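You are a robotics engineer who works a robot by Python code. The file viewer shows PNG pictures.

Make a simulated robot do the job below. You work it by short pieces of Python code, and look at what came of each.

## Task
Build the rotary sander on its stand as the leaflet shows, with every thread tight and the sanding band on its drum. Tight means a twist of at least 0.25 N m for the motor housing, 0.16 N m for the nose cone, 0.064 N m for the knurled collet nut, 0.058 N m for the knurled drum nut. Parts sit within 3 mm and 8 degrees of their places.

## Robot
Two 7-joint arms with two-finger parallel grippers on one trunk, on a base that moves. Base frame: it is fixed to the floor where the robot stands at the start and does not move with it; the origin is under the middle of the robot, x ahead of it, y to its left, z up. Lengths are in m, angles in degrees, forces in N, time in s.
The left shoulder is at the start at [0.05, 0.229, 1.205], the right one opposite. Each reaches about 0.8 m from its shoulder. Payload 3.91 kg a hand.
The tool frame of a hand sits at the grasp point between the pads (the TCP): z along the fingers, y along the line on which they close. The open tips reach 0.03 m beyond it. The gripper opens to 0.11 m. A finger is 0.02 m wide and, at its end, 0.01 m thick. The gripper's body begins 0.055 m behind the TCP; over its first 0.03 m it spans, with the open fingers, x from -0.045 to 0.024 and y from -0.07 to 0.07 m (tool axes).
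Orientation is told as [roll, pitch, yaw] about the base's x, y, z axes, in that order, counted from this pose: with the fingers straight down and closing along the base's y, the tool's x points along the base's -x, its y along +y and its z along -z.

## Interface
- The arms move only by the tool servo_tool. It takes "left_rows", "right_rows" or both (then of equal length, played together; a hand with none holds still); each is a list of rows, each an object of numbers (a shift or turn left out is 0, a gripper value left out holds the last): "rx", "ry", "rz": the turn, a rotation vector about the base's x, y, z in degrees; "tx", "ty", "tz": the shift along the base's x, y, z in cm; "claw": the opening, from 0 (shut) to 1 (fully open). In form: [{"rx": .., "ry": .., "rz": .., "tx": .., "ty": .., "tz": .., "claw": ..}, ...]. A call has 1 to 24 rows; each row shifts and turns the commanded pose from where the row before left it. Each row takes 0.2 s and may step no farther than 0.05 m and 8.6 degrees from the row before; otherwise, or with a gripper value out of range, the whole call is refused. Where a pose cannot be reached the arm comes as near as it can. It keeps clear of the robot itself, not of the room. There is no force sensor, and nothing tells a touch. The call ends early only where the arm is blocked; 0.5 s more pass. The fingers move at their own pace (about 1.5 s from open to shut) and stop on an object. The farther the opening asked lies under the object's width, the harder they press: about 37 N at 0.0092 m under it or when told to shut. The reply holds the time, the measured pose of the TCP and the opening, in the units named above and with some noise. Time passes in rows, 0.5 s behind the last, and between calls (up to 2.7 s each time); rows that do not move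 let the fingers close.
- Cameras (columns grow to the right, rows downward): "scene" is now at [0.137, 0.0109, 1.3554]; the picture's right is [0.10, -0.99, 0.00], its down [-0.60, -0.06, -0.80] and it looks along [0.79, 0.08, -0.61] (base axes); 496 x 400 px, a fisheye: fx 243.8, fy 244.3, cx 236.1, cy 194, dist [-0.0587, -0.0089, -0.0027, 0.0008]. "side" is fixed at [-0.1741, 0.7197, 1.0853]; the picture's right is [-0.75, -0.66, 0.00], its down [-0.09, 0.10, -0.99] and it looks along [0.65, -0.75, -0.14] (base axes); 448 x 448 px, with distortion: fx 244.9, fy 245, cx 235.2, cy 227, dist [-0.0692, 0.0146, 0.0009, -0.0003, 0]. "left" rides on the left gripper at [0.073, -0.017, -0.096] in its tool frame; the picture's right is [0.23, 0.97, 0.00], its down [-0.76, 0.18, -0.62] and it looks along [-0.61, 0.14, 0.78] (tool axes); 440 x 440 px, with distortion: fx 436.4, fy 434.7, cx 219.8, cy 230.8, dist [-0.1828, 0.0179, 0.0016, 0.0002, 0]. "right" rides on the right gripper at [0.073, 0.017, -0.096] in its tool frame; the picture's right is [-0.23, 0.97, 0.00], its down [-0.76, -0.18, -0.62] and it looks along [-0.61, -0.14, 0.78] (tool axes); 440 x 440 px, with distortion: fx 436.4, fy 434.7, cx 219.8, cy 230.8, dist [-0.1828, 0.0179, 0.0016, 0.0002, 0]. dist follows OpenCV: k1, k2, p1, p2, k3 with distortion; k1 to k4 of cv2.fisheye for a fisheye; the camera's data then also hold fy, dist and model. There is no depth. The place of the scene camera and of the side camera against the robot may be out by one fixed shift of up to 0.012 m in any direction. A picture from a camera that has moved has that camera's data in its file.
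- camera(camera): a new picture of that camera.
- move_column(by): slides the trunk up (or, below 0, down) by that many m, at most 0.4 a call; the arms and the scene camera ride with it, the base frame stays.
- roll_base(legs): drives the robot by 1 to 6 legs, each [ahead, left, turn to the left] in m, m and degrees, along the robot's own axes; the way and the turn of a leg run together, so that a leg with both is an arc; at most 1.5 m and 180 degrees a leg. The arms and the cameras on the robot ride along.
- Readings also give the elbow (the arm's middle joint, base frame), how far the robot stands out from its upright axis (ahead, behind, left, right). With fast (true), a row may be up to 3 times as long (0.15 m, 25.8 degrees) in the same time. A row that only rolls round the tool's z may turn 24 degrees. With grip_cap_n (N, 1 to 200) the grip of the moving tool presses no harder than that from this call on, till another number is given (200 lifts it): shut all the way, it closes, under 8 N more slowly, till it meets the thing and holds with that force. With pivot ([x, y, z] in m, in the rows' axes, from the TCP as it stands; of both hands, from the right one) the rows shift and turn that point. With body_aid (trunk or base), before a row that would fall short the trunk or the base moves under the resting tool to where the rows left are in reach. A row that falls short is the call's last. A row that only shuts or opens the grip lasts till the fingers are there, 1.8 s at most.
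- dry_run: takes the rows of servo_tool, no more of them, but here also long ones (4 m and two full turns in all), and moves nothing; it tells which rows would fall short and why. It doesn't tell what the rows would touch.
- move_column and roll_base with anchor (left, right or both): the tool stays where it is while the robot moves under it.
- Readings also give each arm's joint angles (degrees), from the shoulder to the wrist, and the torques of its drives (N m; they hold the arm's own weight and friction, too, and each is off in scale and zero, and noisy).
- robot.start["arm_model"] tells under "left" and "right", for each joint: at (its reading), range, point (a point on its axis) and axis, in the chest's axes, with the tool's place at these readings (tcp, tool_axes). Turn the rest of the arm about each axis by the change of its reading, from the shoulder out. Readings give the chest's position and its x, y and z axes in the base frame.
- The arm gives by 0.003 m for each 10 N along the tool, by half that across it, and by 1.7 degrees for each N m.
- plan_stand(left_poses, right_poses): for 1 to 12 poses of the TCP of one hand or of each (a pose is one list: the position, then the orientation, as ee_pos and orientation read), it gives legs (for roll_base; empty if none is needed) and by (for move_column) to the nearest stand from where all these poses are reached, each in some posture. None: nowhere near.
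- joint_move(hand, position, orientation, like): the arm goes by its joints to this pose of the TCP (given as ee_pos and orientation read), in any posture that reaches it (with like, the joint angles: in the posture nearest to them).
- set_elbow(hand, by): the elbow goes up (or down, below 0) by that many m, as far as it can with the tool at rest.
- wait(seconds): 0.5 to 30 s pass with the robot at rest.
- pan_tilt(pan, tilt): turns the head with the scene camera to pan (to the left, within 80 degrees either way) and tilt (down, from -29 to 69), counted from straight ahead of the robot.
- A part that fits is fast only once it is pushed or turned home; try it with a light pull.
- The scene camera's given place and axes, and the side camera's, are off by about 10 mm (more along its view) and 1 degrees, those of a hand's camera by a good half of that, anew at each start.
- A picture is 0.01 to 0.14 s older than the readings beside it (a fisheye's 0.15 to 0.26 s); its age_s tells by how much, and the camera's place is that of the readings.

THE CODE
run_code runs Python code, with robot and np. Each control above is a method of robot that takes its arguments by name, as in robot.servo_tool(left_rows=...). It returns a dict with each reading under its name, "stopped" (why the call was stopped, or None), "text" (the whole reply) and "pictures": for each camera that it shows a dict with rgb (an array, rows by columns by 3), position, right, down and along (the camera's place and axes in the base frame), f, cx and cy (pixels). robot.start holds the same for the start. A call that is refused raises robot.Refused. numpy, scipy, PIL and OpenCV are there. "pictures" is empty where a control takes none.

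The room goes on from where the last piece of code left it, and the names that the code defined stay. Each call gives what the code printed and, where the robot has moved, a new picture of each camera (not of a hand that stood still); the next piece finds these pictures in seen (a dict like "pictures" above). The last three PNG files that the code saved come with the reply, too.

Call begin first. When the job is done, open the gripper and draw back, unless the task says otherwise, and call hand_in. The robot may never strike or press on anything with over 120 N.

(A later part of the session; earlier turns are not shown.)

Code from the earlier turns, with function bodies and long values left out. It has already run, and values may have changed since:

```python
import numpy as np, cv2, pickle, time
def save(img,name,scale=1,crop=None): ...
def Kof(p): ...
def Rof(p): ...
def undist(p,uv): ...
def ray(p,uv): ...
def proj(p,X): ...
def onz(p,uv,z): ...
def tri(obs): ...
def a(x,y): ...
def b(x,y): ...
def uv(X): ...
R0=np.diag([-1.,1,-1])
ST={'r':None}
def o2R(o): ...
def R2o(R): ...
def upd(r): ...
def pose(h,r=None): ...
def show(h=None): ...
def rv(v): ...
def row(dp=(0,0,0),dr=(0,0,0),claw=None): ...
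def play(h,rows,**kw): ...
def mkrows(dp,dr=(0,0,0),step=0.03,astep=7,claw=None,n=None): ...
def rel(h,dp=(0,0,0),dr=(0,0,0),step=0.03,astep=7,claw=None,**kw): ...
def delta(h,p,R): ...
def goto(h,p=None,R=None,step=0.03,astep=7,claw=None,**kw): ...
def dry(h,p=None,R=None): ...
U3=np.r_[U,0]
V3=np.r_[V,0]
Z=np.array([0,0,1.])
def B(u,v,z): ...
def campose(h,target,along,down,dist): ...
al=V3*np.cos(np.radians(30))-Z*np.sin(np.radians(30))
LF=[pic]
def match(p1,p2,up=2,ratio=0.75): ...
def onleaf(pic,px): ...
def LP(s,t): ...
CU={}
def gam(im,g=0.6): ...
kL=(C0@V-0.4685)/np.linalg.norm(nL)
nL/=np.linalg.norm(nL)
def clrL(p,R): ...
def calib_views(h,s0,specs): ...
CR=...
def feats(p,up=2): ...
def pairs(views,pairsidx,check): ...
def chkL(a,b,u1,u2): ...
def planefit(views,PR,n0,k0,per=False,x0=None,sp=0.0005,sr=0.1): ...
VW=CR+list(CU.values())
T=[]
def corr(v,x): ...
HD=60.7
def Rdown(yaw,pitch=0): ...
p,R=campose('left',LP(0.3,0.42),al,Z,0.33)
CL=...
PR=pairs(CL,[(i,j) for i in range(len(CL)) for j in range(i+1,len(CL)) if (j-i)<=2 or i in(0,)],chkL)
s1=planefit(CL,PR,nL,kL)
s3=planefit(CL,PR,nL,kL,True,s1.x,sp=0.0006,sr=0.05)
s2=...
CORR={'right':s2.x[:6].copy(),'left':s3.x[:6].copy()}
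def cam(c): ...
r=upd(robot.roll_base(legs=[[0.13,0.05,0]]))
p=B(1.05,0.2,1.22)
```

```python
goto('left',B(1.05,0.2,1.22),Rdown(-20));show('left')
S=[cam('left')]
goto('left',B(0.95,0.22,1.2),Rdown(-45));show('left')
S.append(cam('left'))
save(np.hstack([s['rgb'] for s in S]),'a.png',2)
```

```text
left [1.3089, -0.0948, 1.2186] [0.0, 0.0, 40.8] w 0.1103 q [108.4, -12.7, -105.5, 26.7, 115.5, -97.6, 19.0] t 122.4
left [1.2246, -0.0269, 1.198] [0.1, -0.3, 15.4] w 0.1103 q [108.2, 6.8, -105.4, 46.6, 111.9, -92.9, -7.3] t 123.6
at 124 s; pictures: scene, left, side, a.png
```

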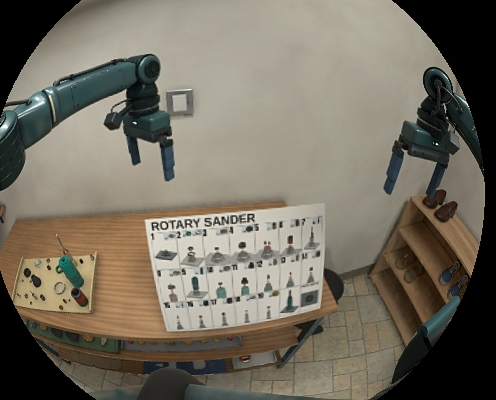

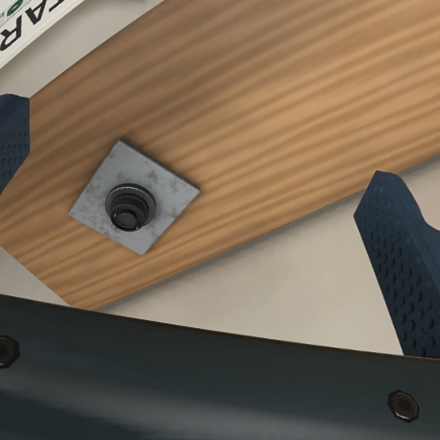

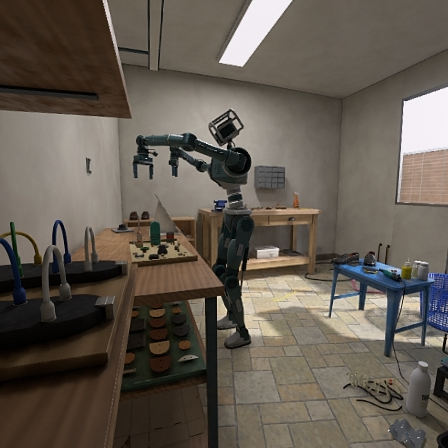

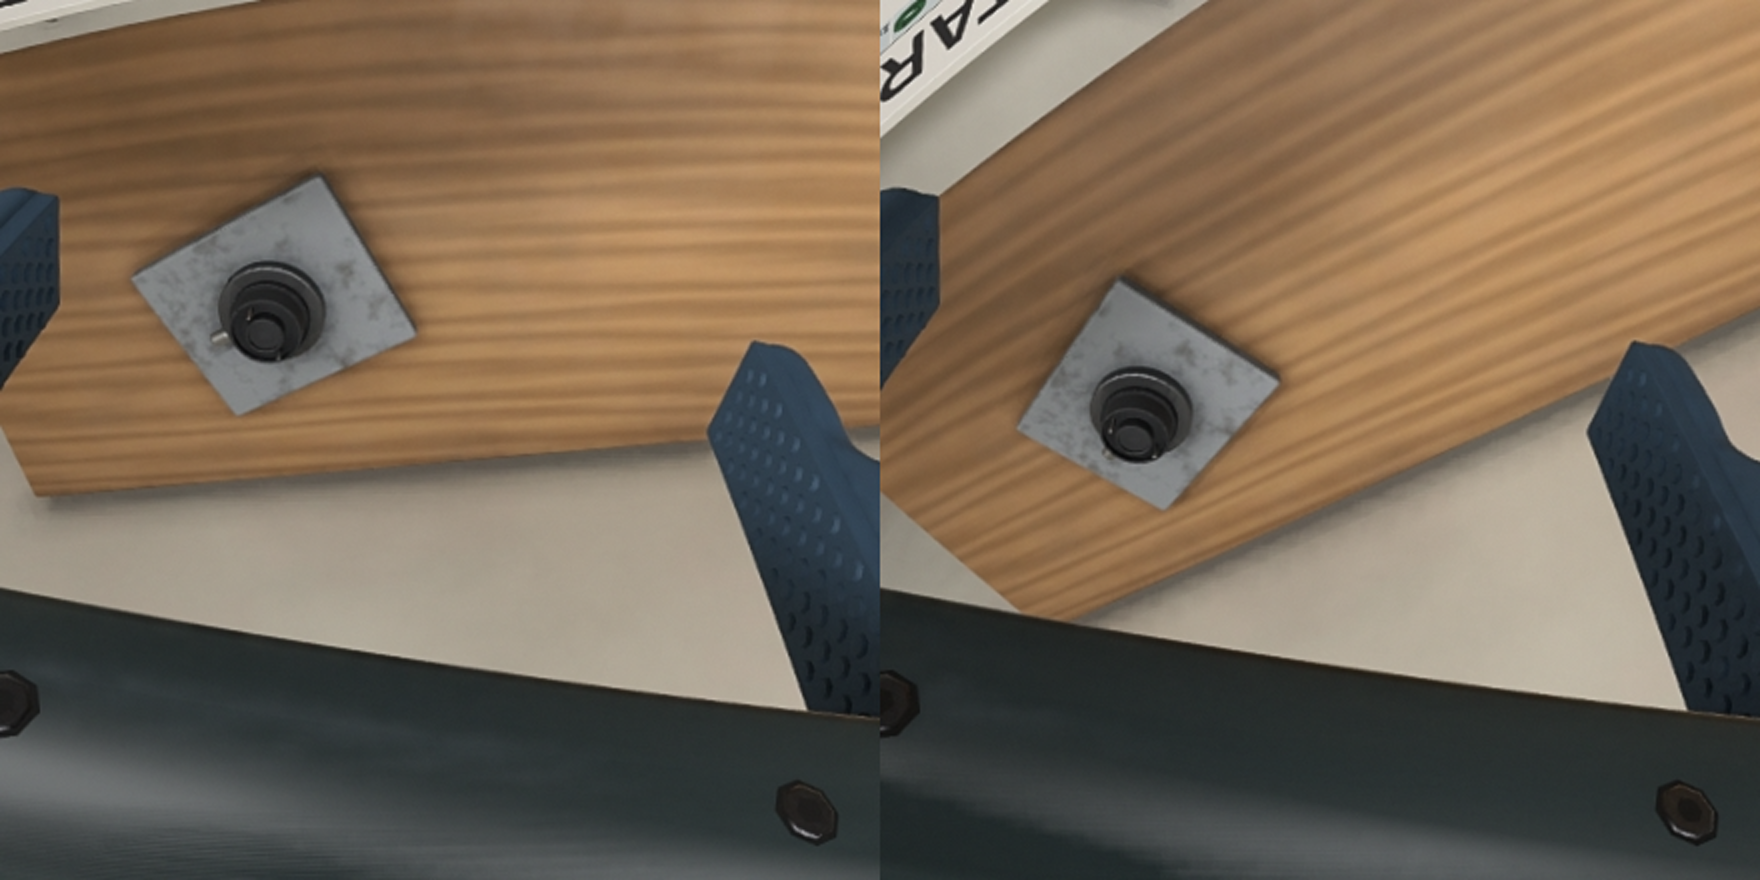

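```python
def uvz(X): return np.r_[uv(X),X[2]]
def h2(x,y,o=0): return ((x-o)/2-.25,y/2-.25)
for n,a_,b_ in [('c1',(319,177),(1121,279)),('c2',(416,335),(1280,381)),('c3',(239,416),(1165,510)),('c4',(131,277),(1017,428)),('cap top',(264,333),(1134,438))]:
    X,e=tri([(S[0],h2(*a_)),(S[1],h2(*b_,880))]);print(n,uvz(X),e)
for px in[(37,495),(700,441),(0,425),(0,53),(258,0)]: print(uvz(onz(S[0],h2(*px),0.838)))
for px in[(940,200),(1210,0)]: print(uvz(onz(S[1],h2(*px,880),0.838)))
save(np.hstack([gam(S[0]['rgb'][115:195,95:175]),gam(S[1]['rgb'][165:245,90:170])]),'a.png',8)
```

```text
c1 [1.1285 0.2983 0.8308] [[0.1, -1.5], [0.5, 1.3]]
c2 [1.087  0.4051 0.8372] [[0.0, -1.2], [0.4, 1.1]]
c3 [1.2099 0.4463 0.8468] [[0.0, -1.1], [0.4, 1.0]]
c4 [1.2528 0.3407 0.8407] [[-0.0, -1.2], [0.4, 1.0]]
cap top [1.1705 0.3728 0.873 ] [[0.0, -1.0], [0.3, 0.9]]
[1.3873 0.506  0.838 ]
[0.9043 0.5103 0.838 ]
[1.3888 0.4401 0.838 ]
[1.289  0.1968 0.838 ]
[1.1411 0.1972 0.838 ]
[1.1793 0.197  0.838 ]
[0.9901 0.1973 0.838 ]
at 124 s; pictures: a.png
```

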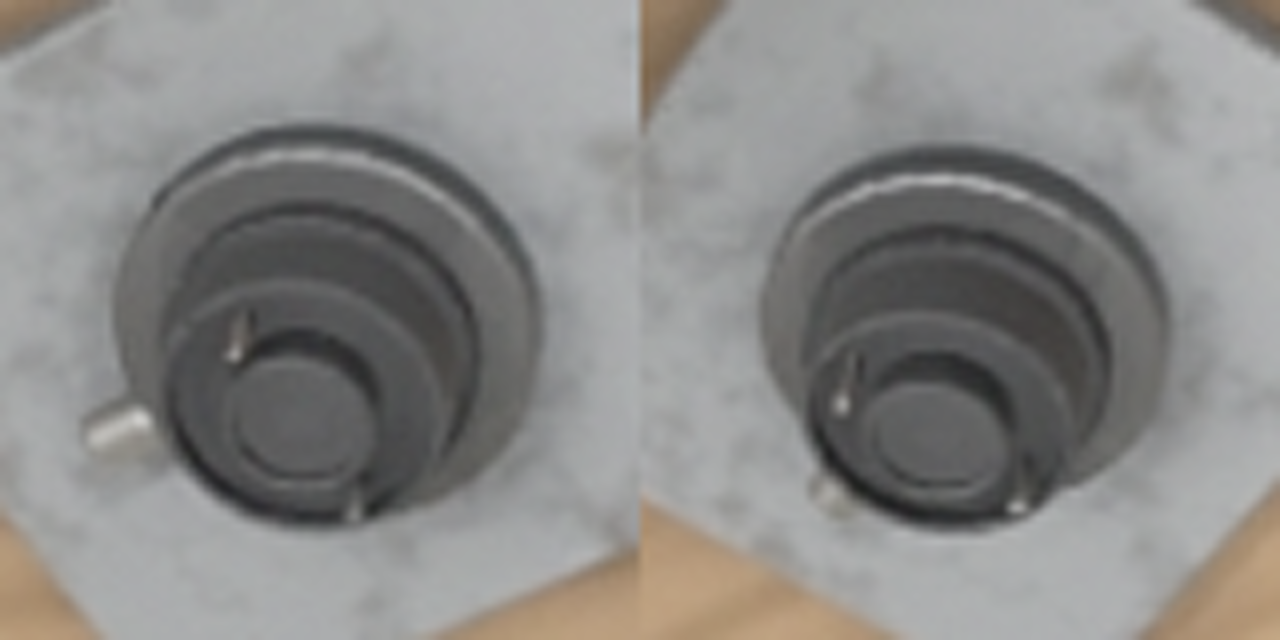

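```python
for tgt in [B(1.17,0.373,0.90),B(1.17,0.45,0.90),B(0.6,0.5,0.9)]:
    for key in ['left_poses','right_poses']:
        t=robot.plan_stand(**{key:[list(map(float,np.r_[tgt,0,0,HD]))]});print(key,uvz(tgt),t['text'])
AM=robot.start['arm_model']
def fk(h,q,all=False):
    m=AM[h];R=np.eye(3);t=np.zeros(3);pts=[];axs=[]
    for a,pt,ax,qq in zip(m['at'],m['point'],m['axis'],q):
        pt=np.array(pt);ax=np.array(ax)/np.linalg.norm(ax)
        pts.append(R@pt+t);axs.append(R@ax)
        Ri=rv(ax*(qq-a));t=t+R@(pt-Ri@pt);R=R@Ri
    p=R@np.array(m['tcp'])+t;Rt=R@np.array(m['tool_axes']).T
    return (p,Rt,np.array(pts),np.array(axs)) if all else (p,Rt)
def chest(r=None):
    r=r or ST['r'];return np.array(r['chest position']),np.array(r['chest axes']).T
for h in('left','right'):
    p,Rt=fk(h,ST['r'][h+'_joint angles']);c,Rc=chest();print(c+Rc@p,R2o(Rc@Rt),pose(h)[0])
    pts=np.array(AM[h]['point']);print(np.linalg.norm(pts[3]-pts[1]),np.linalg.norm(pts[5]-pts[3]))
sd=seen['side']
for px,u_ in [((218,325),1.13),((225,345),0.9),((222,225),1.0),((215,262),1.13),((222,268),0.9),((211,175),1.02),((262,338),0.9),((250,215),1.0)]:
    d=ray(sd,px);o=sd['position'];X=o+d*(u_-uv(o)[0])/(d@U3);print(px,uvz(X))
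```

```text
left_poses [1.17  0.373 0.9  ] legs: [[0.0, -0.15, 0.0], [0.0, 0.0, -60.0]]
by: -0.2
right_poses [1.17  0.373 0.9  ] legs: [[0.0, 0.0, 60.0]]
by: -0.2
left_poses [1.17 0.45 0.9 ] legs: [[0.225, -0.675, 0.0], [0.0, 0.0, -30.0]]
by: -0.2
right_poses [1.17 0.45 0.9 ] legs: None
by: None
left_poses [0.6 0.5 0.9] legs: None
by: None
right_poses [0.6 0.5 0.9] legs: None
by: None
[ 1.2233 -0.0262  1.1984] [ 0.1484 -0.2769 15.3071] [ 1.2246 -0.0269  1.198 ]
0.3105985350899131 0.3006155185615007
[ 1.5306 -0.4621  1.249 ] [-0.0157 -0.0216 45.2811] [ 1.5315 -0.4635  1.2491]
0.31064697004799513 0.30067405940652747
(218, 325) [ 1.13   -0.2935  0.0387]
(225, 345) [ 0.9    -0.2812  0.0081]
(222, 225) [ 1.     -0.2961  0.8658]
(215, 262) [ 1.13   -0.2761  0.565 ]
(222, 268) [ 0.9    -0.2643  0.5862]
(211, 175) [ 1.02   -0.2259  1.2112]
(262, 338) [ 0.9    -0.5753  0.0007]
(250, 215) [ 1.     -0.5087  0.9301]
at 124 s; pictures: scene, side
```

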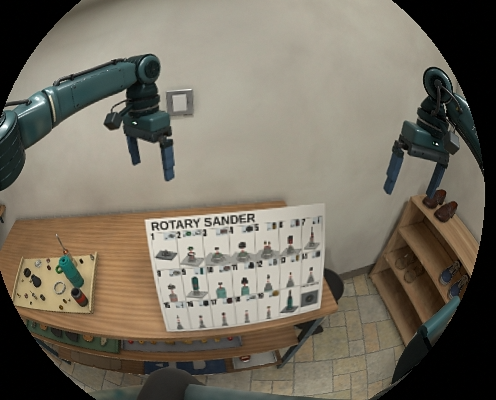

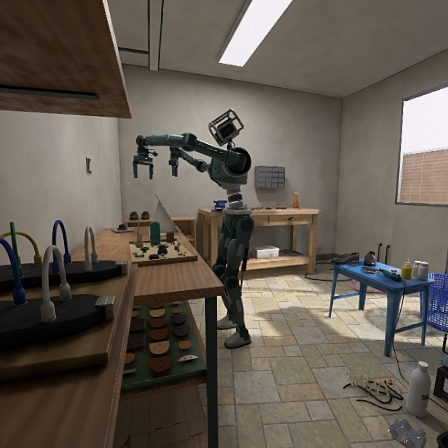

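```python
def RF(x,y,z):
    c,Rc=chest();return np.r_[(c+Rc@np.array([x,y,0]))[:2],z]
goto('left',B(0.8,0.0,1.22),Rdown(0))
for h,sg in(('left',1),('right',-1)):
    p=RF(0.1,0.6*sg,1.15);print(dry(h,p,Rdown(45*sg)))
```

```text
every row is in reach
right hand would fall short: row 3, 4, 5, 6, 7, 8, 9, 10, 11, 12 (row 3: joint 1, 6 at its end (1 is at the shoulder); short by 0.027 m and 2.0 degrees; another posture of the arm reaches the last pose; with body_aid the robot looks for a place from which the rows are in reach)
at 126 s; pictures: scene, left, side
```

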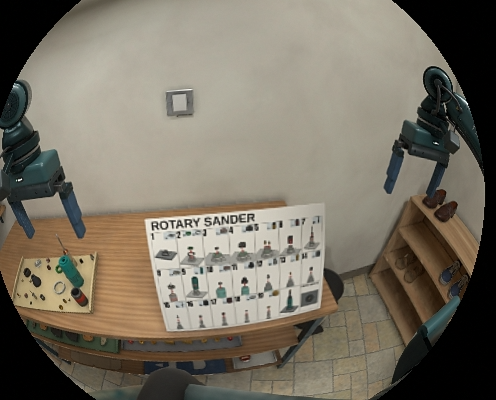

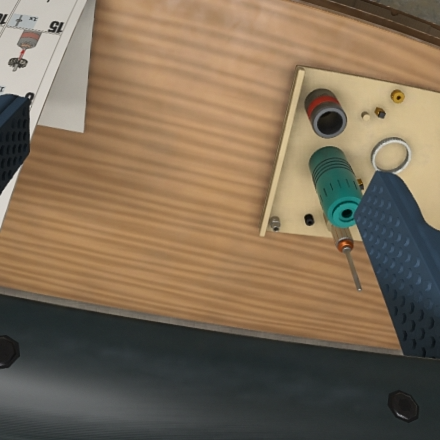

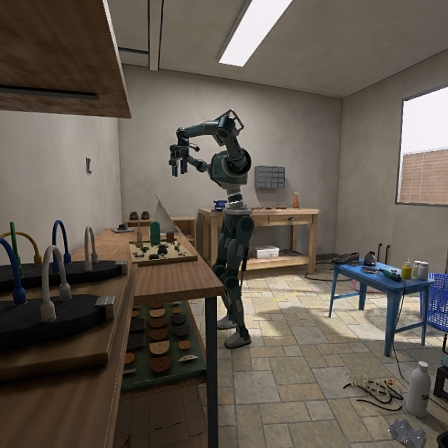

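```python
goto('left',RF(0.1,0.6,1.15),Rdown(45))
p=RF(0.1,-0.68,1.1);t=dry('right',p,Rdown(-60));print(t)
if 'every' in t: goto('right',p,Rdown(-60))
print(ST['r']['text'])
```

```text
right hand would fall short: row 3, 4, 5, 6, 7, 8, 9, 10, 11, 12, 13, 14 (row 3: joint 6 at its end (1 is at the shoulder); short by 0.025 m and 3.0 degrees; another posture of the arm reaches the last pose; with body_aid the robot looks for a place from which the rows are in reach)
t: 129.7
left_ee_pos: [0.5259, -0.2001, 1.1496]
left_orientation: [0.0, 0.3, 105.6]
left_gripper_width: 0.1103
left_joint angles: [84.9, 136.1, -75.4, 110.3, 97.4, -99.3, 20.1]
left_joint torques: [-4.48, 1.66, 7.68, -1.64, 0.01, -0.07, 0.0]
left_elbow: [0.525, -0.4955, 1.2872]
right_ee_pos: [1.5316, -0.4636, 1.249]
right_orientation: [0.0, 0.0, 45.3]
right_gripper_width: 0.1098
right_joint angles: [122.8, 77.7, -94.8, 105.7, -75.1, 114.2, -133.9]
right_joint torques: [6.27, -4.67, 4.03, -1.81, -0.04, 0.13, 0.16]
right_elbow: [1.5182, -0.7351, 1.3106]
left joints allow a turn about the tool's z of: [190.0, -150.0]
trunk travel left (down, up): [-0.491, 0.012]
robot x, y, heading: [0.9961, -0.5832, 60.6]
stands out: [0.413, 0.295, 0.657, 0.588]
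chest position: [0.9984, -0.583, 1.2669]
chest axes: [[0.4914, 0.8709, 0.0], [-0.8709, 0.4914, 0.0002], [0.0002, -0.0001, 1.0]]
head pan, tilt: [-10.0, 35.1]
at 130 s; pictures: scene, left, side
```

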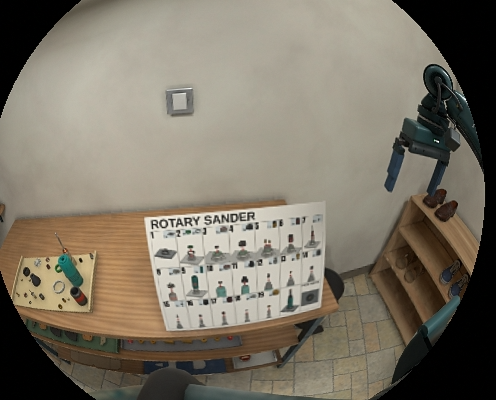

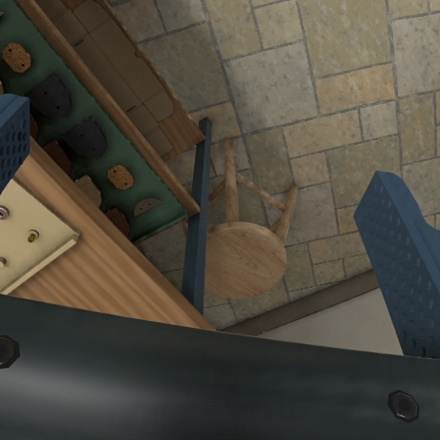

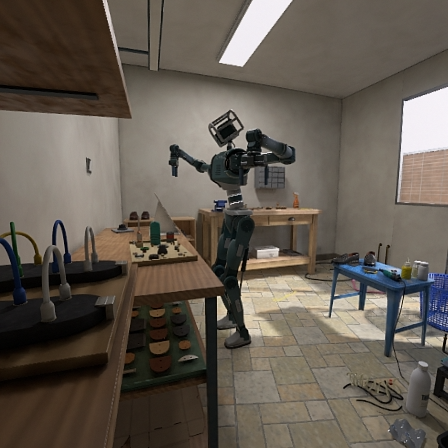

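```python
p=RF(0.33,-0.5,1.08);t=dry('right',p,Rdown(-30));print(t)
if 'every' in t: goto('right',p,Rdown(-30))
show('right')
p=RF(0.08,-0.68,1.05);t=dry('right',p,Rdown(-60));print(t)
if 'every' in t: goto('right',p,Rdown(-60))
print(ST['r']['text'])
```

```text
every row is in reach
right [1.5959, -0.5414, 1.0799] [0.2, 0.0, 30.8] w 0.1098 q [103.7, 97.4, -103.1, 108.3, -91.3, 91.0, -139.1] t 131.6
every row is in reach
t: 134.3
left_ee_pos: [0.5262, -0.2, 1.1494]
left_orientation: [0.1, 0.3, 105.5]
left_gripper_width: 0.1103
left_joint angles: [85.1, 136.4, -77.3, 110.8, 96.7, -97.6, 20.1]
left_joint torques: [-4.03, 1.62, 7.94, -1.62, 0.08, -0.18, -0.01]
left_elbow: [0.5203, -0.4964, 1.2976]
right_ee_pos: [1.6299, -0.8461, 1.0503]
right_orientation: [-0.2, 0.4, 0.5]
right_gripper_width: 0.1098
right_joint angles: [106.4, 132.2, -97.9, 91.7, -100.9, 95.0, -160.1]
right_joint torques: [-3.55, -3.8, 4.74, 0.41, -0.09, 0.11, 0.21]
right_elbow: [1.3429, -0.9315, 1.2184]
right joints allow a turn about the tool's z of: [340.0, -10.0]
trunk travel left (down, up): [-0.495, 0.008]
robot x, y, heading: [0.996, -0.5832, 60.6]
stands out: [0.295, 0.295, 0.657, 0.729]
chest position: [0.9983, -0.5824, 1.2769]
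chest axes: [[0.4913, 0.871, -0.0001], [-0.871, 0.4913, 0.0], [0.0001, 0.0, 1.0]]
head pan, tilt: [-10.0, 35.1]
at 134 s; pictures: scene, right, side
```

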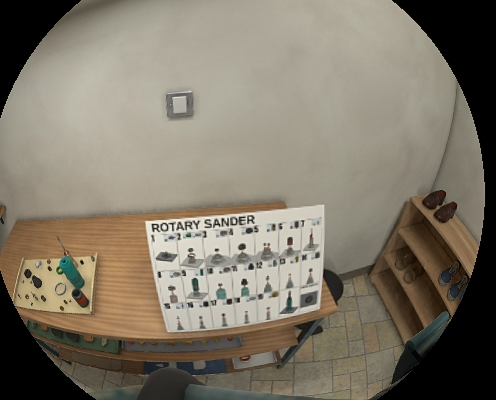

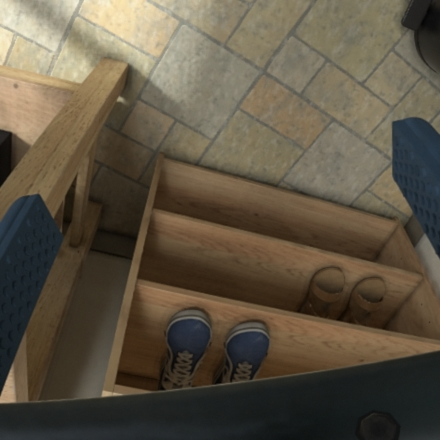

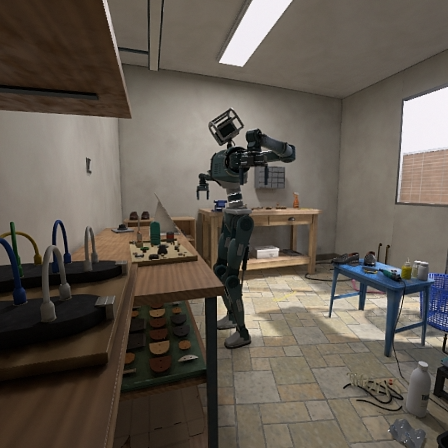

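```python
goto('right',RF(0.33,-0.45,1.1),Rdown(-20))
goto('left',RF(0.3,0.42,1.25),Rdown(20))
def drive(u,v,hd):
    x,y,h=ST['r']['robot x, y, heading'];d=B(u,v,0)[:2]-[x,y];c,s_=np.cos(np.radians(h)),np.sin(np.radians(h))
    legs=[]
    if np.linalg.norm(d)>0.003: legs.append([float(c*d[0]+s_*d[1]),float(-s_*d[0]+c*d[1]),0])
    if abs(HD+hd-h)>1: legs.append([0,0,float(HD+hd-h)])
    r=upd(robot.roll_base(legs=legs));x=r['robot x, y, heading'];print('base uv',uv(x),'hd',round(x[2]-HD,1));return r
drive(1.08,-0.37,-55)
show()
print(uvz(pose('left')[0]),uvz(ST['r']['left_elbow']))
print(dry('left',B(1.17,0.33,1.18),Rdown(-20)))
```

```text
base uv [ 1.0837 -0.3652] hd -56.2
left [1.3154, -0.1655, 1.2488] [-0.2, -0.3, 25.1] w 0.1103 q [27.1, 110.5, -5.9, 117.3, 116.9, -100.3, 44.3] t 143.4
right [1.4192, -1.0259, 1.0993] [-0.2, -0.4, -15.2] w 0.1098 q [99.8, 95.2, -95.4, 116.8, -89.2, 94.1, -138.5] t 143.4
[1.0934 0.1428 1.2488] [0.8078 0.0717 1.3713]
every row is in reach
at 143 s; pictures: scene, right, left, side
```

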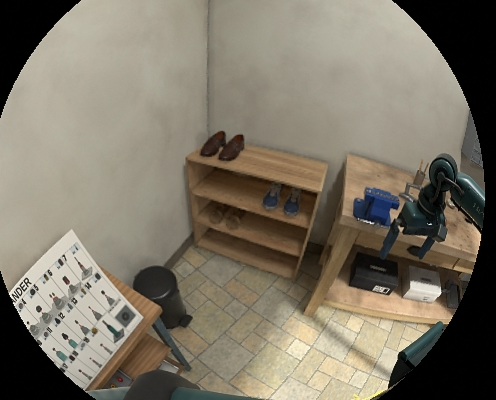

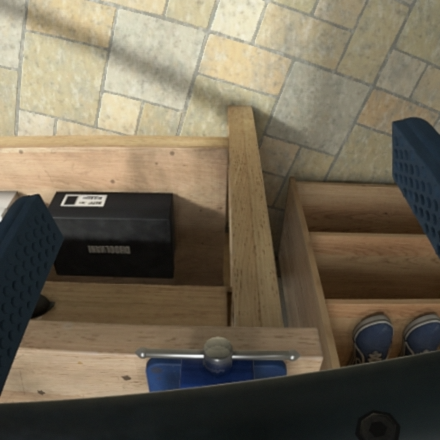

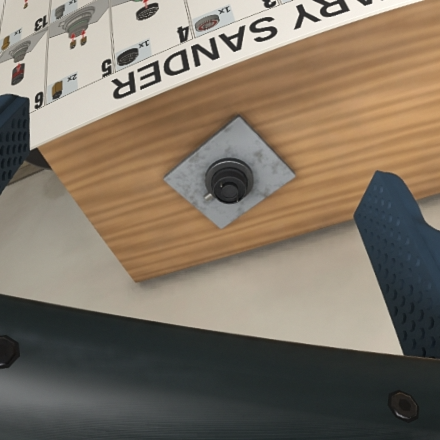

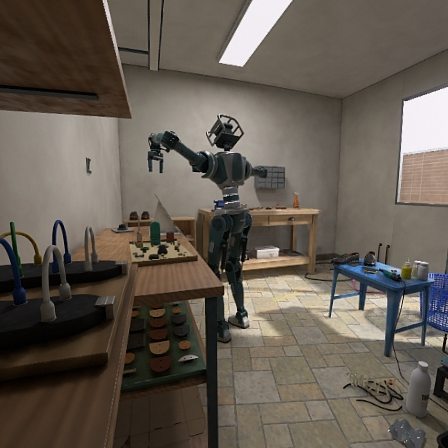

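```python
def armpts(h,q=None):
    q=ST['r'][h+'_joint angles'] if q is None else q
    p,Rt,pts,ax=fk(h,q,True);c,Rc=chest();return c+pts@Rc.T,c+Rc@p
LEAF=np.array([B(u,0.557*z-0.4665,z) for u in np.linspace(0.92,1.35,30) for z in np.linspace(0.84,1.10,14)])
def segd(P,a,b):
    t=np.clip((P-a)@(b-a)/((b-a)@(b-a)),0,1);return np.linalg.norm(P-(a+t[:,None]*(b-a)),axis=1).min()
def leafclr(h):
    pts,p=armpts(h);return np.round([segd(LEAF,pts[1],pts[3]),segd(LEAF,pts[3],pts[5]),segd(LEAF,pts[5],p)],3)
drive(1.085,-0.335,-56.2)
goto('left',B(1.15,0.36,1.2),Rdown(-60));show('left');print(leafclr('left'),uvz(ST['r']['left_elbow']))
S=[]
for z in(1.1,1.03):
    t=dry('left',B(1.15,0.365,z),Rdown(-60));print(t)
    if 'every' not in t: break
    goto('left',B(1.15,0.365,z),Rdown(-60));show('left');print(leafclr('left'),uvz(ST['r']['left_elbow']),ST['r']['chest position'])
    S.append(cam('left'))
```

```text
base uv [ 1.0809 -0.3388] hd -56.1
left [1.4702, -0.0036, 1.1965] [0.1, 0.0, 0.6] w 0.1103 q [-30.9, 119.7, 21.1, 72.0, 118.1, -86.0, -9.7] t 146.7
[0.266 0.298 0.235] [0.9249 0.1561 1.3977]
every row is in reach
left [1.4734, 0.0004, 1.1022] [0.2, 0.0, 0.7] w 0.1103 q [-41.4, 116.9, 20.7, 74.9, 116.3, -73.7, -8.6] t 147.8
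[0.246 0.257 0.218] [0.9377 0.1685 1.3688] [1.0711, -0.5794, 1.2697]
every row is in reach
left [1.4762, 0.0012, 1.0305] [-0.4, 0.1, 0.8] w 0.1103 q [-53.5, 117.2, 22.6, 73.1, 118.1, -64.2, -10.0] t 148.9
[0.228 0.222 0.22 ] [0.9529 0.1789 1.3443] [1.0711, -0.5795, 1.2697]
at 149 s; pictures: scene, right, left, side
```

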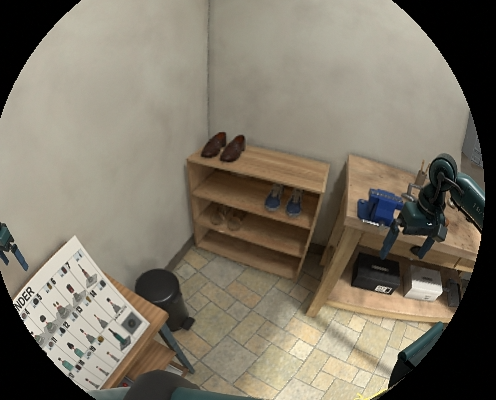

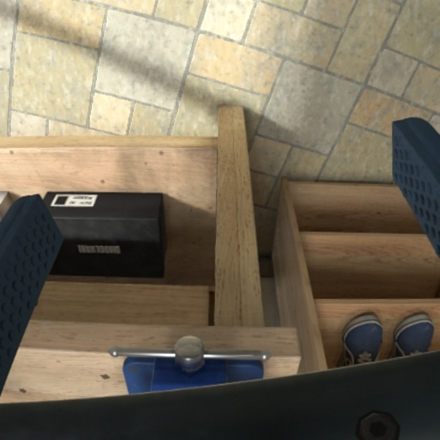

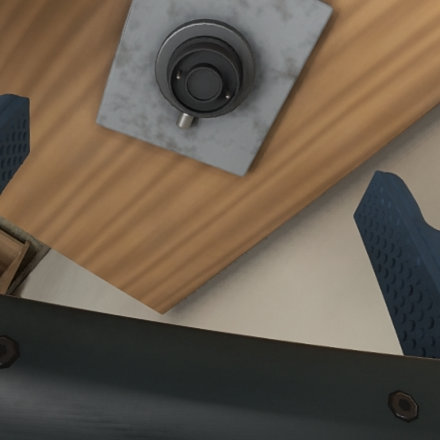

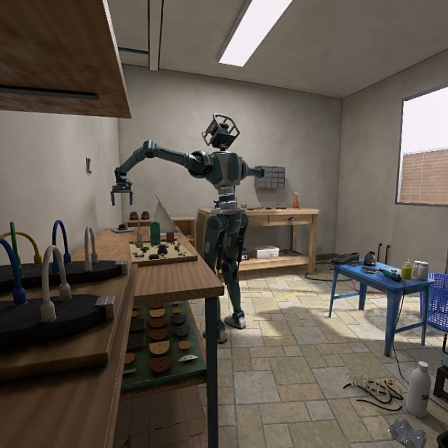

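```python
SA=B(1.1705,0.3728,0)
for yaw,z,back in((-60,0.96,0.03),(-100,0.95,0.02),(-25,0.95,0.02)):
    R=Rdown(yaw);p=SA+Z*z+R[:,0]*back
    t=dry('left',p,R);print(t)
    if 'every' not in t: continue
    goto('left',p,R);show('left');print(leafclr('left'),uvz(ST['r']['left_elbow']),ST['r']['chest position'])
    S.append(cam('left'))
def crop_at(v,X,half=70,scale=4,g=0.6,img=None):
    c=proj(v,X);x0,y0=int(round(c[0]))-half,int(round(c[1]))-half
    im=v['rgb'] if img is None else img
    im=cv2.copyMakeBorder(im,400,400,400,400,cv2.BORDER_CONSTANT)[y0+400:y0+400+2*half,x0+400:x0+400+2*half]
    return cv2.resize(gam(im,g),None,fx=scale,fy=scale,interpolation=cv2.INTER_CUBIC),(x0,y0,scale)
cr=[crop_at(v,SA+Z*0.865,90,3.5) for v in S[-3:]];print([c[1] for c in cr])
save(np.hstack([c[0] for c in cr]),'a.png')
```

```text
every row is in reach
left [1.4632, -0.0042, 0.9595] [0.1, 0.1, 0.7] w 0.1103 q [-64.2, 117.5, 23.4, 73.6, 118.2, -54.0, -9.2] t 149.9
[0.21  0.183 0.21 ] [0.9638 0.1835 1.317 ] [1.0711, -0.5793, 1.2697]
every row is in reach
left [1.4793, 0.0101, 0.9527] [0.2, -0.5, -39.3] w 0.1103 q [-66.5, 127.7, 10.7, 65.1, 140.5, -48.3, -62.0] t 151.6
[0.217 0.191 0.231] [1.015  0.1864 1.3267] [1.0709, -0.5794, 1.2701]
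every row is in reach
left [1.4792, -0.0142, 0.9491] [-0.2, 0.3, 35.8] w 0.1103 q [-64.0, 130.1, 7.6, 70.6, 140.8, -45.5, 16.8] t 154.2
[0.226 0.185 0.21 ] [1.0227 0.1795 1.3394] [1.0711, -0.5795, 1.2695]
[(105, 60, 3.5), (108, 43, 3.5), (108, 46, 3.5)]
at 154 s; pictures: scene, left, side, a.png
```

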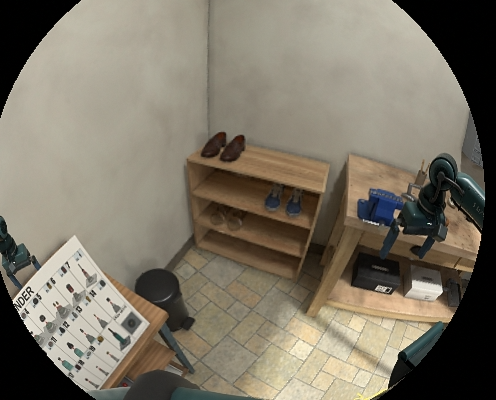

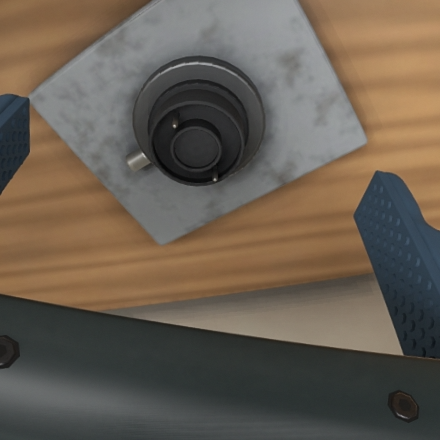

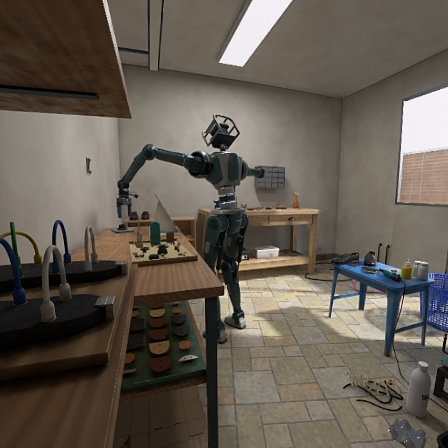

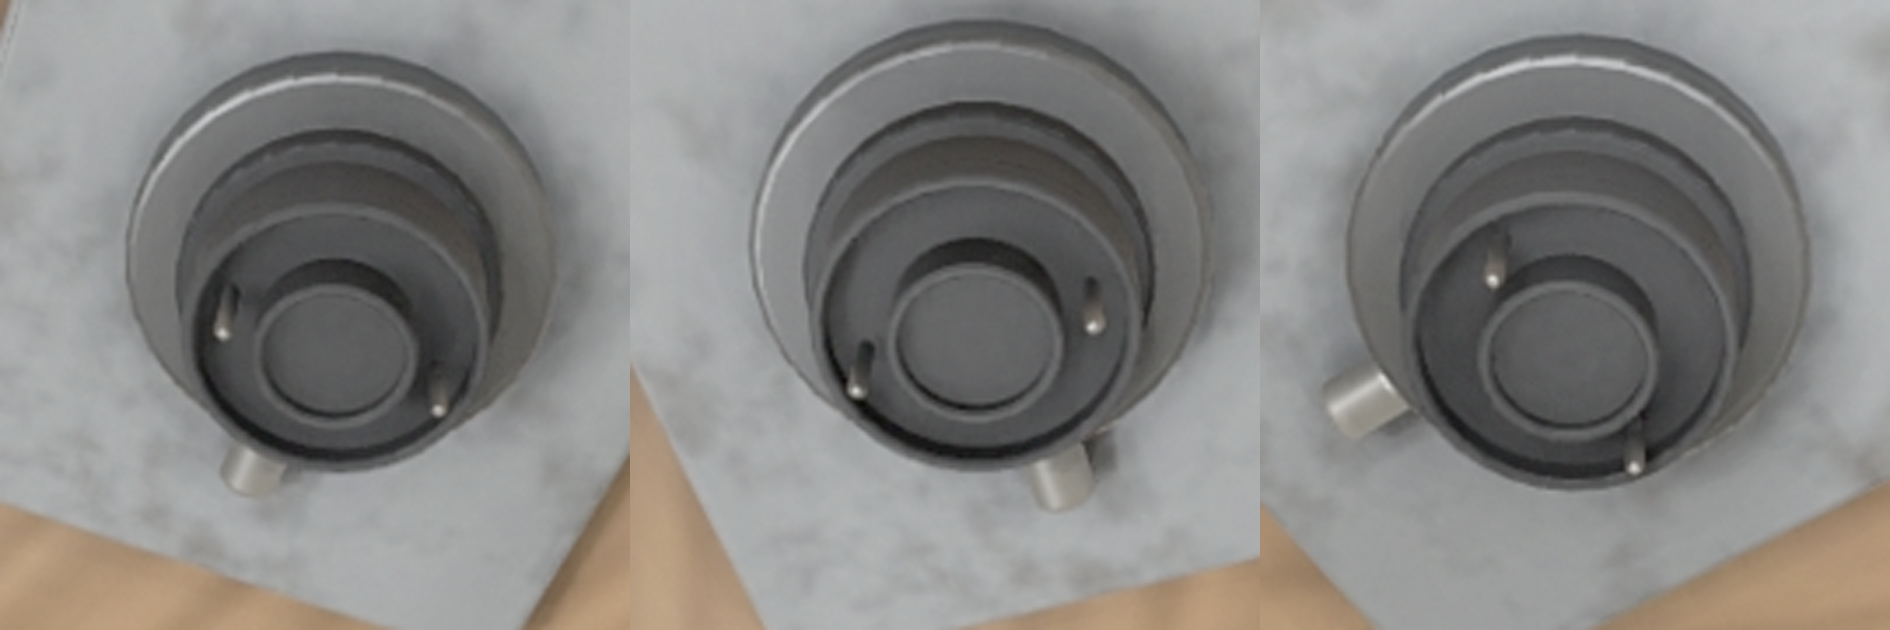

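```python
def c2p(info,x,y,ox=0,oy=0): x0,y0,s=info; return np.array([x0+(x-ox+.5)/s-.5,y0+(y-oy+.5)/s-.5])
V_=S[-3:]
def T3(pts): 
    X,e=tri([(v,c2p(c[1],x,y,630*i)) for i,(v,c,(x,y)) in enumerate(zip(V_,cr,pts))]);return X,e
for n,pts in [('pinA',[(222,331),(856,390),(1494,279)]),('pinB',[(439,409),(1094,325),(1634,466)]),('seat c',[(336,354),(975,342),(1569,361)]),('rim c',[(338,336),(977,324),(1574,341)])]:
    X,e=T3(pts);print(n,uvz(X),e)
for px in[(29,96),(162,245),(367,143)]: print(uvz(onz(S[-1],px,0.846)))
for px in[(97,122),(245,175),(333,8)]: print(uvz(onz(S[1],px,0.846)))
for a_,b_ in[((29,96),None),((162,245),(245,175)),((367,143),(333,8))]:
    if b_: X,e=tri([(S[-1],a_),(S[1],b_)]);print(uvz(X),e)
X,e=tri([(S[-1],(29,96)),(S[1],(97,122))]);print(uvz(X),e)
STAND0=[v for v in S]
```

```text
pinA [1.1774 0.3623 0.8733] [[-1.0, -0.0], [0.8, 0.3], [0.9, -0.2]]
pinB [1.1667 0.3918 0.8728] [[-1.1, -0.2], [0.8, 0.1], [0.8, 0.1]]
seat c [1.1719 0.3771 0.8688] [[-1.4, 0.1], [0.9, -0.0], [1.1, -0.1]]
rim c [1.1717 0.3771 0.8638] [[-1.3, -0.0], [0.6, -0.3], [0.6, 0.4]]
[1.2485 0.3422 0.846 ]
[1.211 0.446 0.846]
[1.091  0.4017 0.846 ]
[1.2493 0.3446 0.846 ]
[1.2098 0.4502 0.846 ]
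[1.0877 0.4043 0.846 ]
[1.2153 0.4561 0.8331] [[0.2, -0.1], [-0.1, 0.2]]
[1.0877 0.4079 0.8344] [[0.6, -0.6], [-0.1, 0.7]]
[1.2553 0.3454 0.8342] [[-0.7, 0.3], [0.3, -0.4]]
at 154 s; pictures: none, as the robot has not moved
```

```python
SA=B(1.1717,0.377,0);STAND_HOME=dict(uv=(1.1717,0.377),screw_deg_uv=20)
def grip(h,c,n=1,**kw): return play(h,[row(claw=c)]+[row()]*(n-1),**kw)
R=Rdown(-50)
print(dry('left',SA+Z*0.92,R));goto('left',SA+Z*0.92,R,claw=0.65)
t=dry('left',SA+Z*0.881,R);print(t)
if 'every' in t:
    goto('left',SA+Z*0.881,R,step=0.01);show('left');print(uvz(pose('left')[0]),leafclr('left'))
    G=[cam('left')]
    save(G[0],'a.png',2)
```

```text
left hand would fall short: row 2, 3, 4 (row 2: joint 1 at its end (1 is at the shoulder); short by 0.01 m and 6.0 degrees; another posture of the arm reaches the last pose; with body_aid the robot looks for a place from which the rows are in reach)
left hand would fall short: row 1, 2, 3 (row 1: joint 1 at its end (1 is at the shoulder); short by 0.021 m and 6.0 degrees; another posture of the arm reaches the last pose; with body_aid the robot looks for a place from which the rows are in reach)
at 155 s; pictures: scene, left, side
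```

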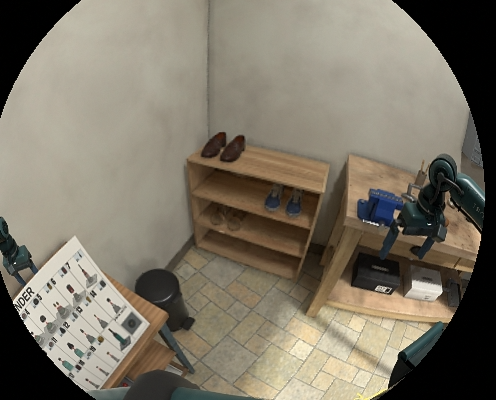

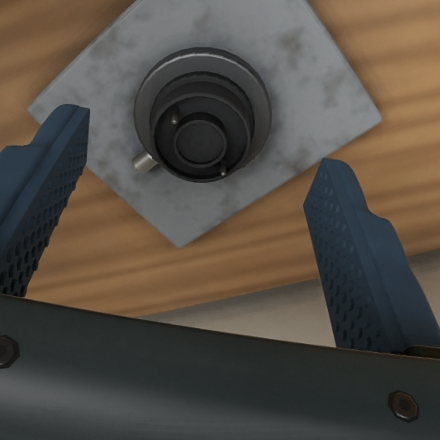

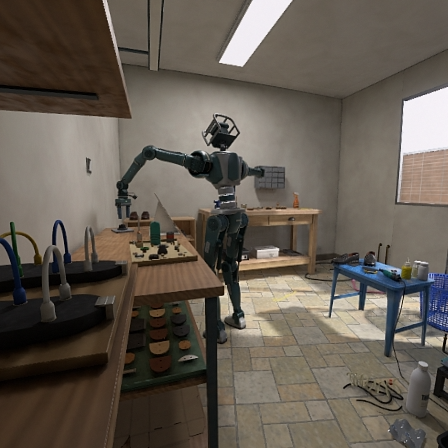

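```python
class Stop(Exception): pass
def goto(h,p=None,R=None,step=0.03,astep=7,claw=None,check=True,**kw):
    if check:
        t=dry(h,p,R)
        if 'every row' not in t: raise Stop(t)
    dp,dr=delta(h,p,R)
    r=rel(h,dp,dr,step,astep,claw,**kw)
    if r['stopped']: raise Stop(r['stopped'])
    return r
show('left')
rel('left',Z*0.02)
r=upd(robot.move_column(by=-0.09,anchor='left'));show('left');print(leafclr('left'),uvz(ST['r']['left_elbow']),ST['r']['chest position'])
goto('left',SA+Z*0.92,R);show('left');print(leafclr('left'))
print(dry('left',SA+Z*0.881,R))
```

```text
left [1.4849, -0.0091, 0.9427] [-0.3, 0.3, 29.1] w 0.072 q [-66.6, 135.1, 1.7, 67.4, 153.5, -43.2, 2.6] t 155.0
left [1.4837, -0.0094, 0.9622] [-0.3, 0.3, 29.2] w 0.072 q [-46.5, 134.8, -3.8, 74.1, 147.0, -53.8, 7.1] t 157.7
[0.19  0.176 0.215] [1.0143 0.1577 1.3171] [1.0705, -0.5803, 1.1819]
left [1.4965, 0.0023, 0.92] [0.0, -0.1, 10.7] w 0.072 q [-57.5, 129.2, 9.5, 66.8, 138.1, -55.3, -8.8] t 158.7
[0.153 0.152 0.231]
every row is in reach
at 159 s; pictures: scene, right, left, side
```

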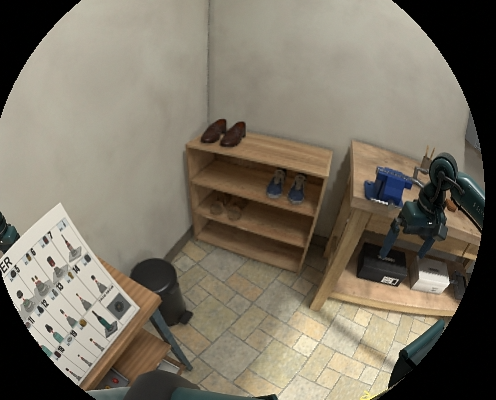

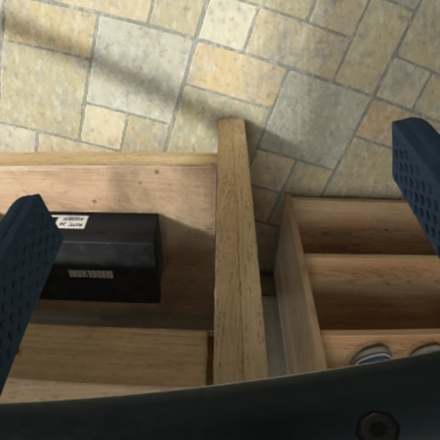

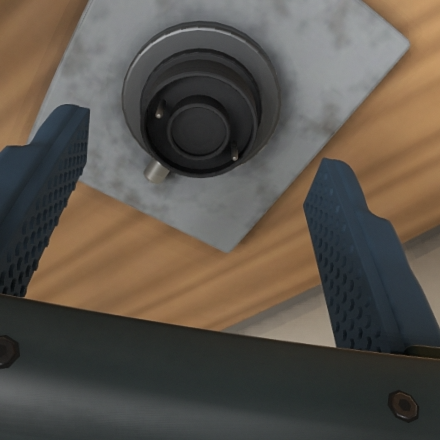

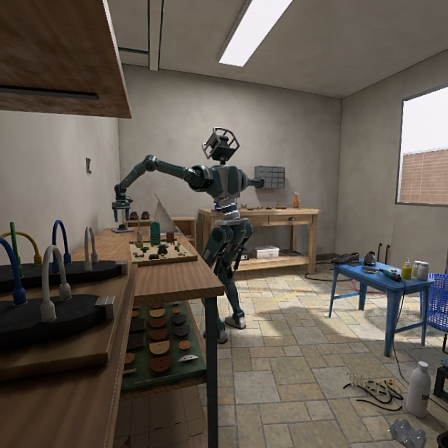

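```python
goto('left',SA+Z*0.881,R,step=0.01);show('left');print(uvz(pose('left')[0]),leafclr('left'))
G=[cam('left')]
grip('left',0.0);show('left');print(ST['r']['left_joint torques'])
G.append(cam('left'))
rel('left',Z*0.008,step=0.002);show('left');print(ST['r']['left_joint torques'])
G.append(cam('left'))
save(np.hstack([g['rgb'] for g in G]),'a.png',1.4)
```

```text
left [1.5004, -0.0003, 0.881] [0.0, -0.1, 10.7] w 0.072 q [-65.8, 129.6, 13.1, 63.9, 139.1, -51.6, -9.3] t 160.0
[1.1739 0.3775 0.881 ] [0.133 0.132 0.233]
left [1.5005, -0.0001, 0.8815] [0.0, -0.2, 10.7] w 0.0435 q [-65.7, 129.6, 13.1, 64.0, 139.0, -51.6, -9.2] t 161.2
[15.66, 4.01, 3.77, -4.12, 0.1, -0.12, -0.01]
left [1.5001, -0.0006, 0.8815] [0.0, 0.0, 10.8] w 0.0435 q [-65.1, 129.6, 12.8, 64.6, 138.6, -51.6, -8.7] t 162.2
[21.97, 5.69, 5.49, -6.43, -0.03, -0.36, 0.02]
at 162 s; pictures: scene, left, side, a.png
```

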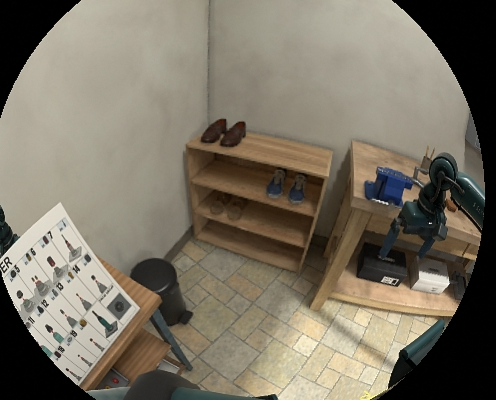

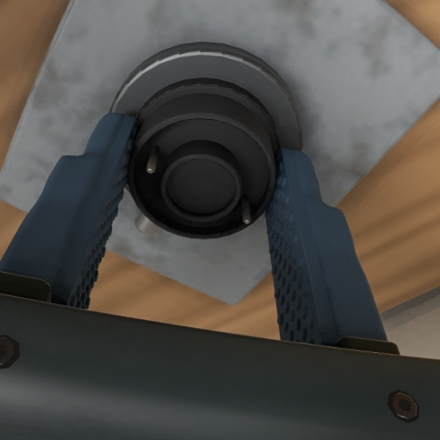

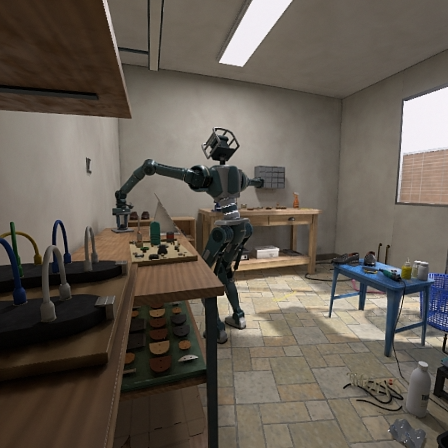

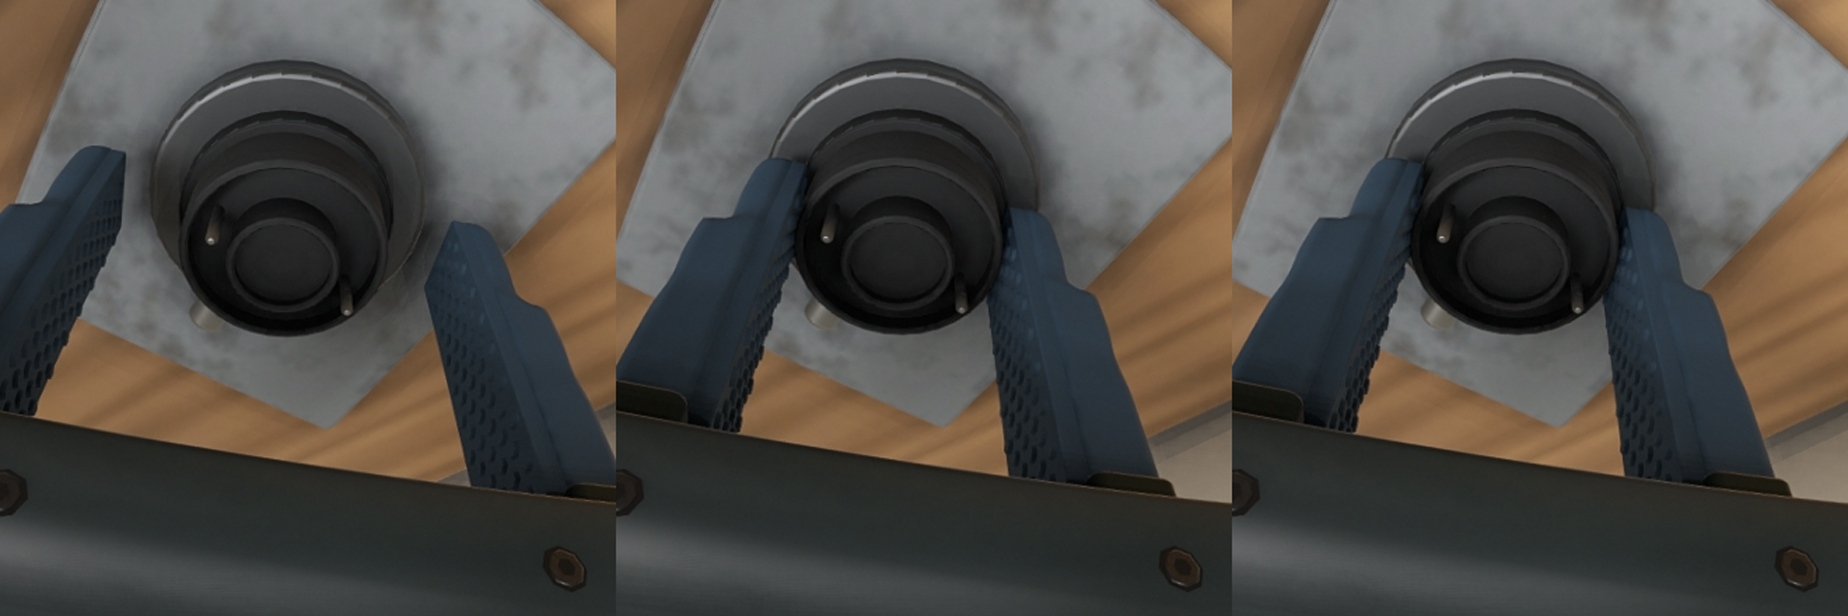

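```python
def jac(h,r=None):
    r=r or ST['r'];p,Rt,pts,ax=fk(h,r[h+'_joint angles'],True);c,Rc=chest(r)
    return np.vstack([(np.cross(ax,p-pts)@Rc.T).T,(ax@Rc.T).T])
def tq(h): return np.array(ST['r'][h+'_joint torques'])
def force(h,t0,t1=None):
    J=jac(h);dt=(tq(h) if t1 is None else t1)-t0
    W=np.array([.3,.3,.3,.5,1,1,1]);A=J.T*W[:,None]
    A=np.vstack([A,np.diag([0,0,0,1,1,1])*0.3]);b=np.r_[dt*W,np.zeros(6)]
    return np.linalg.lstsq(A,b,rcond=None)[0]
t0=np.array([15.66, 4.01, 3.77, -4.12, 0.1, -0.12, -0.01])
print(force('left',t0))
for i in range(5):
    rel('left',Z*0.002);f=force('left',t0);print(pose('left')[0],np.round(f,2),ST['r']['chest position'])
    if f[2]>27: break
G.append(cam('left'))
save(np.hstack([g['rgb'] for g in G[-2:]]),'a.png',1.4)
```

```text
[-2.3562 -1.1794 15.7356  0.2385 -0.1499 -0.002 ]
[ 1.5001 -0.0001  0.8823] [-2.29  0.11 21.65 -0.1  -0.49 -0.04] [1.0721, -0.5768, 1.1798]
[ 1.5002 -0.0021  0.8848] [-2.44 -0.52 20.82  0.05 -0.45 -0.03] [1.0721, -0.5768, 1.1799]
[ 1.5013 -0.0001  0.8926] [-0.91  0.04 16.82 -0.1  -0.11 -0.01] [1.0725, -0.5766, 1.1799]
[ 1.5005 -0.0022  0.8941] [-1.3   0.05 21.31  0.04 -0.26 -0.02] [1.0722, -0.5767, 1.1799]
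[ 1.499  -0.0017  0.8965] [-1.99 -0.28 21.35 -0.02 -0.34 -0.01] [1.0721, -0.5768, 1.1799]
at 166 s; pictures: scene, left, side, a.png
```

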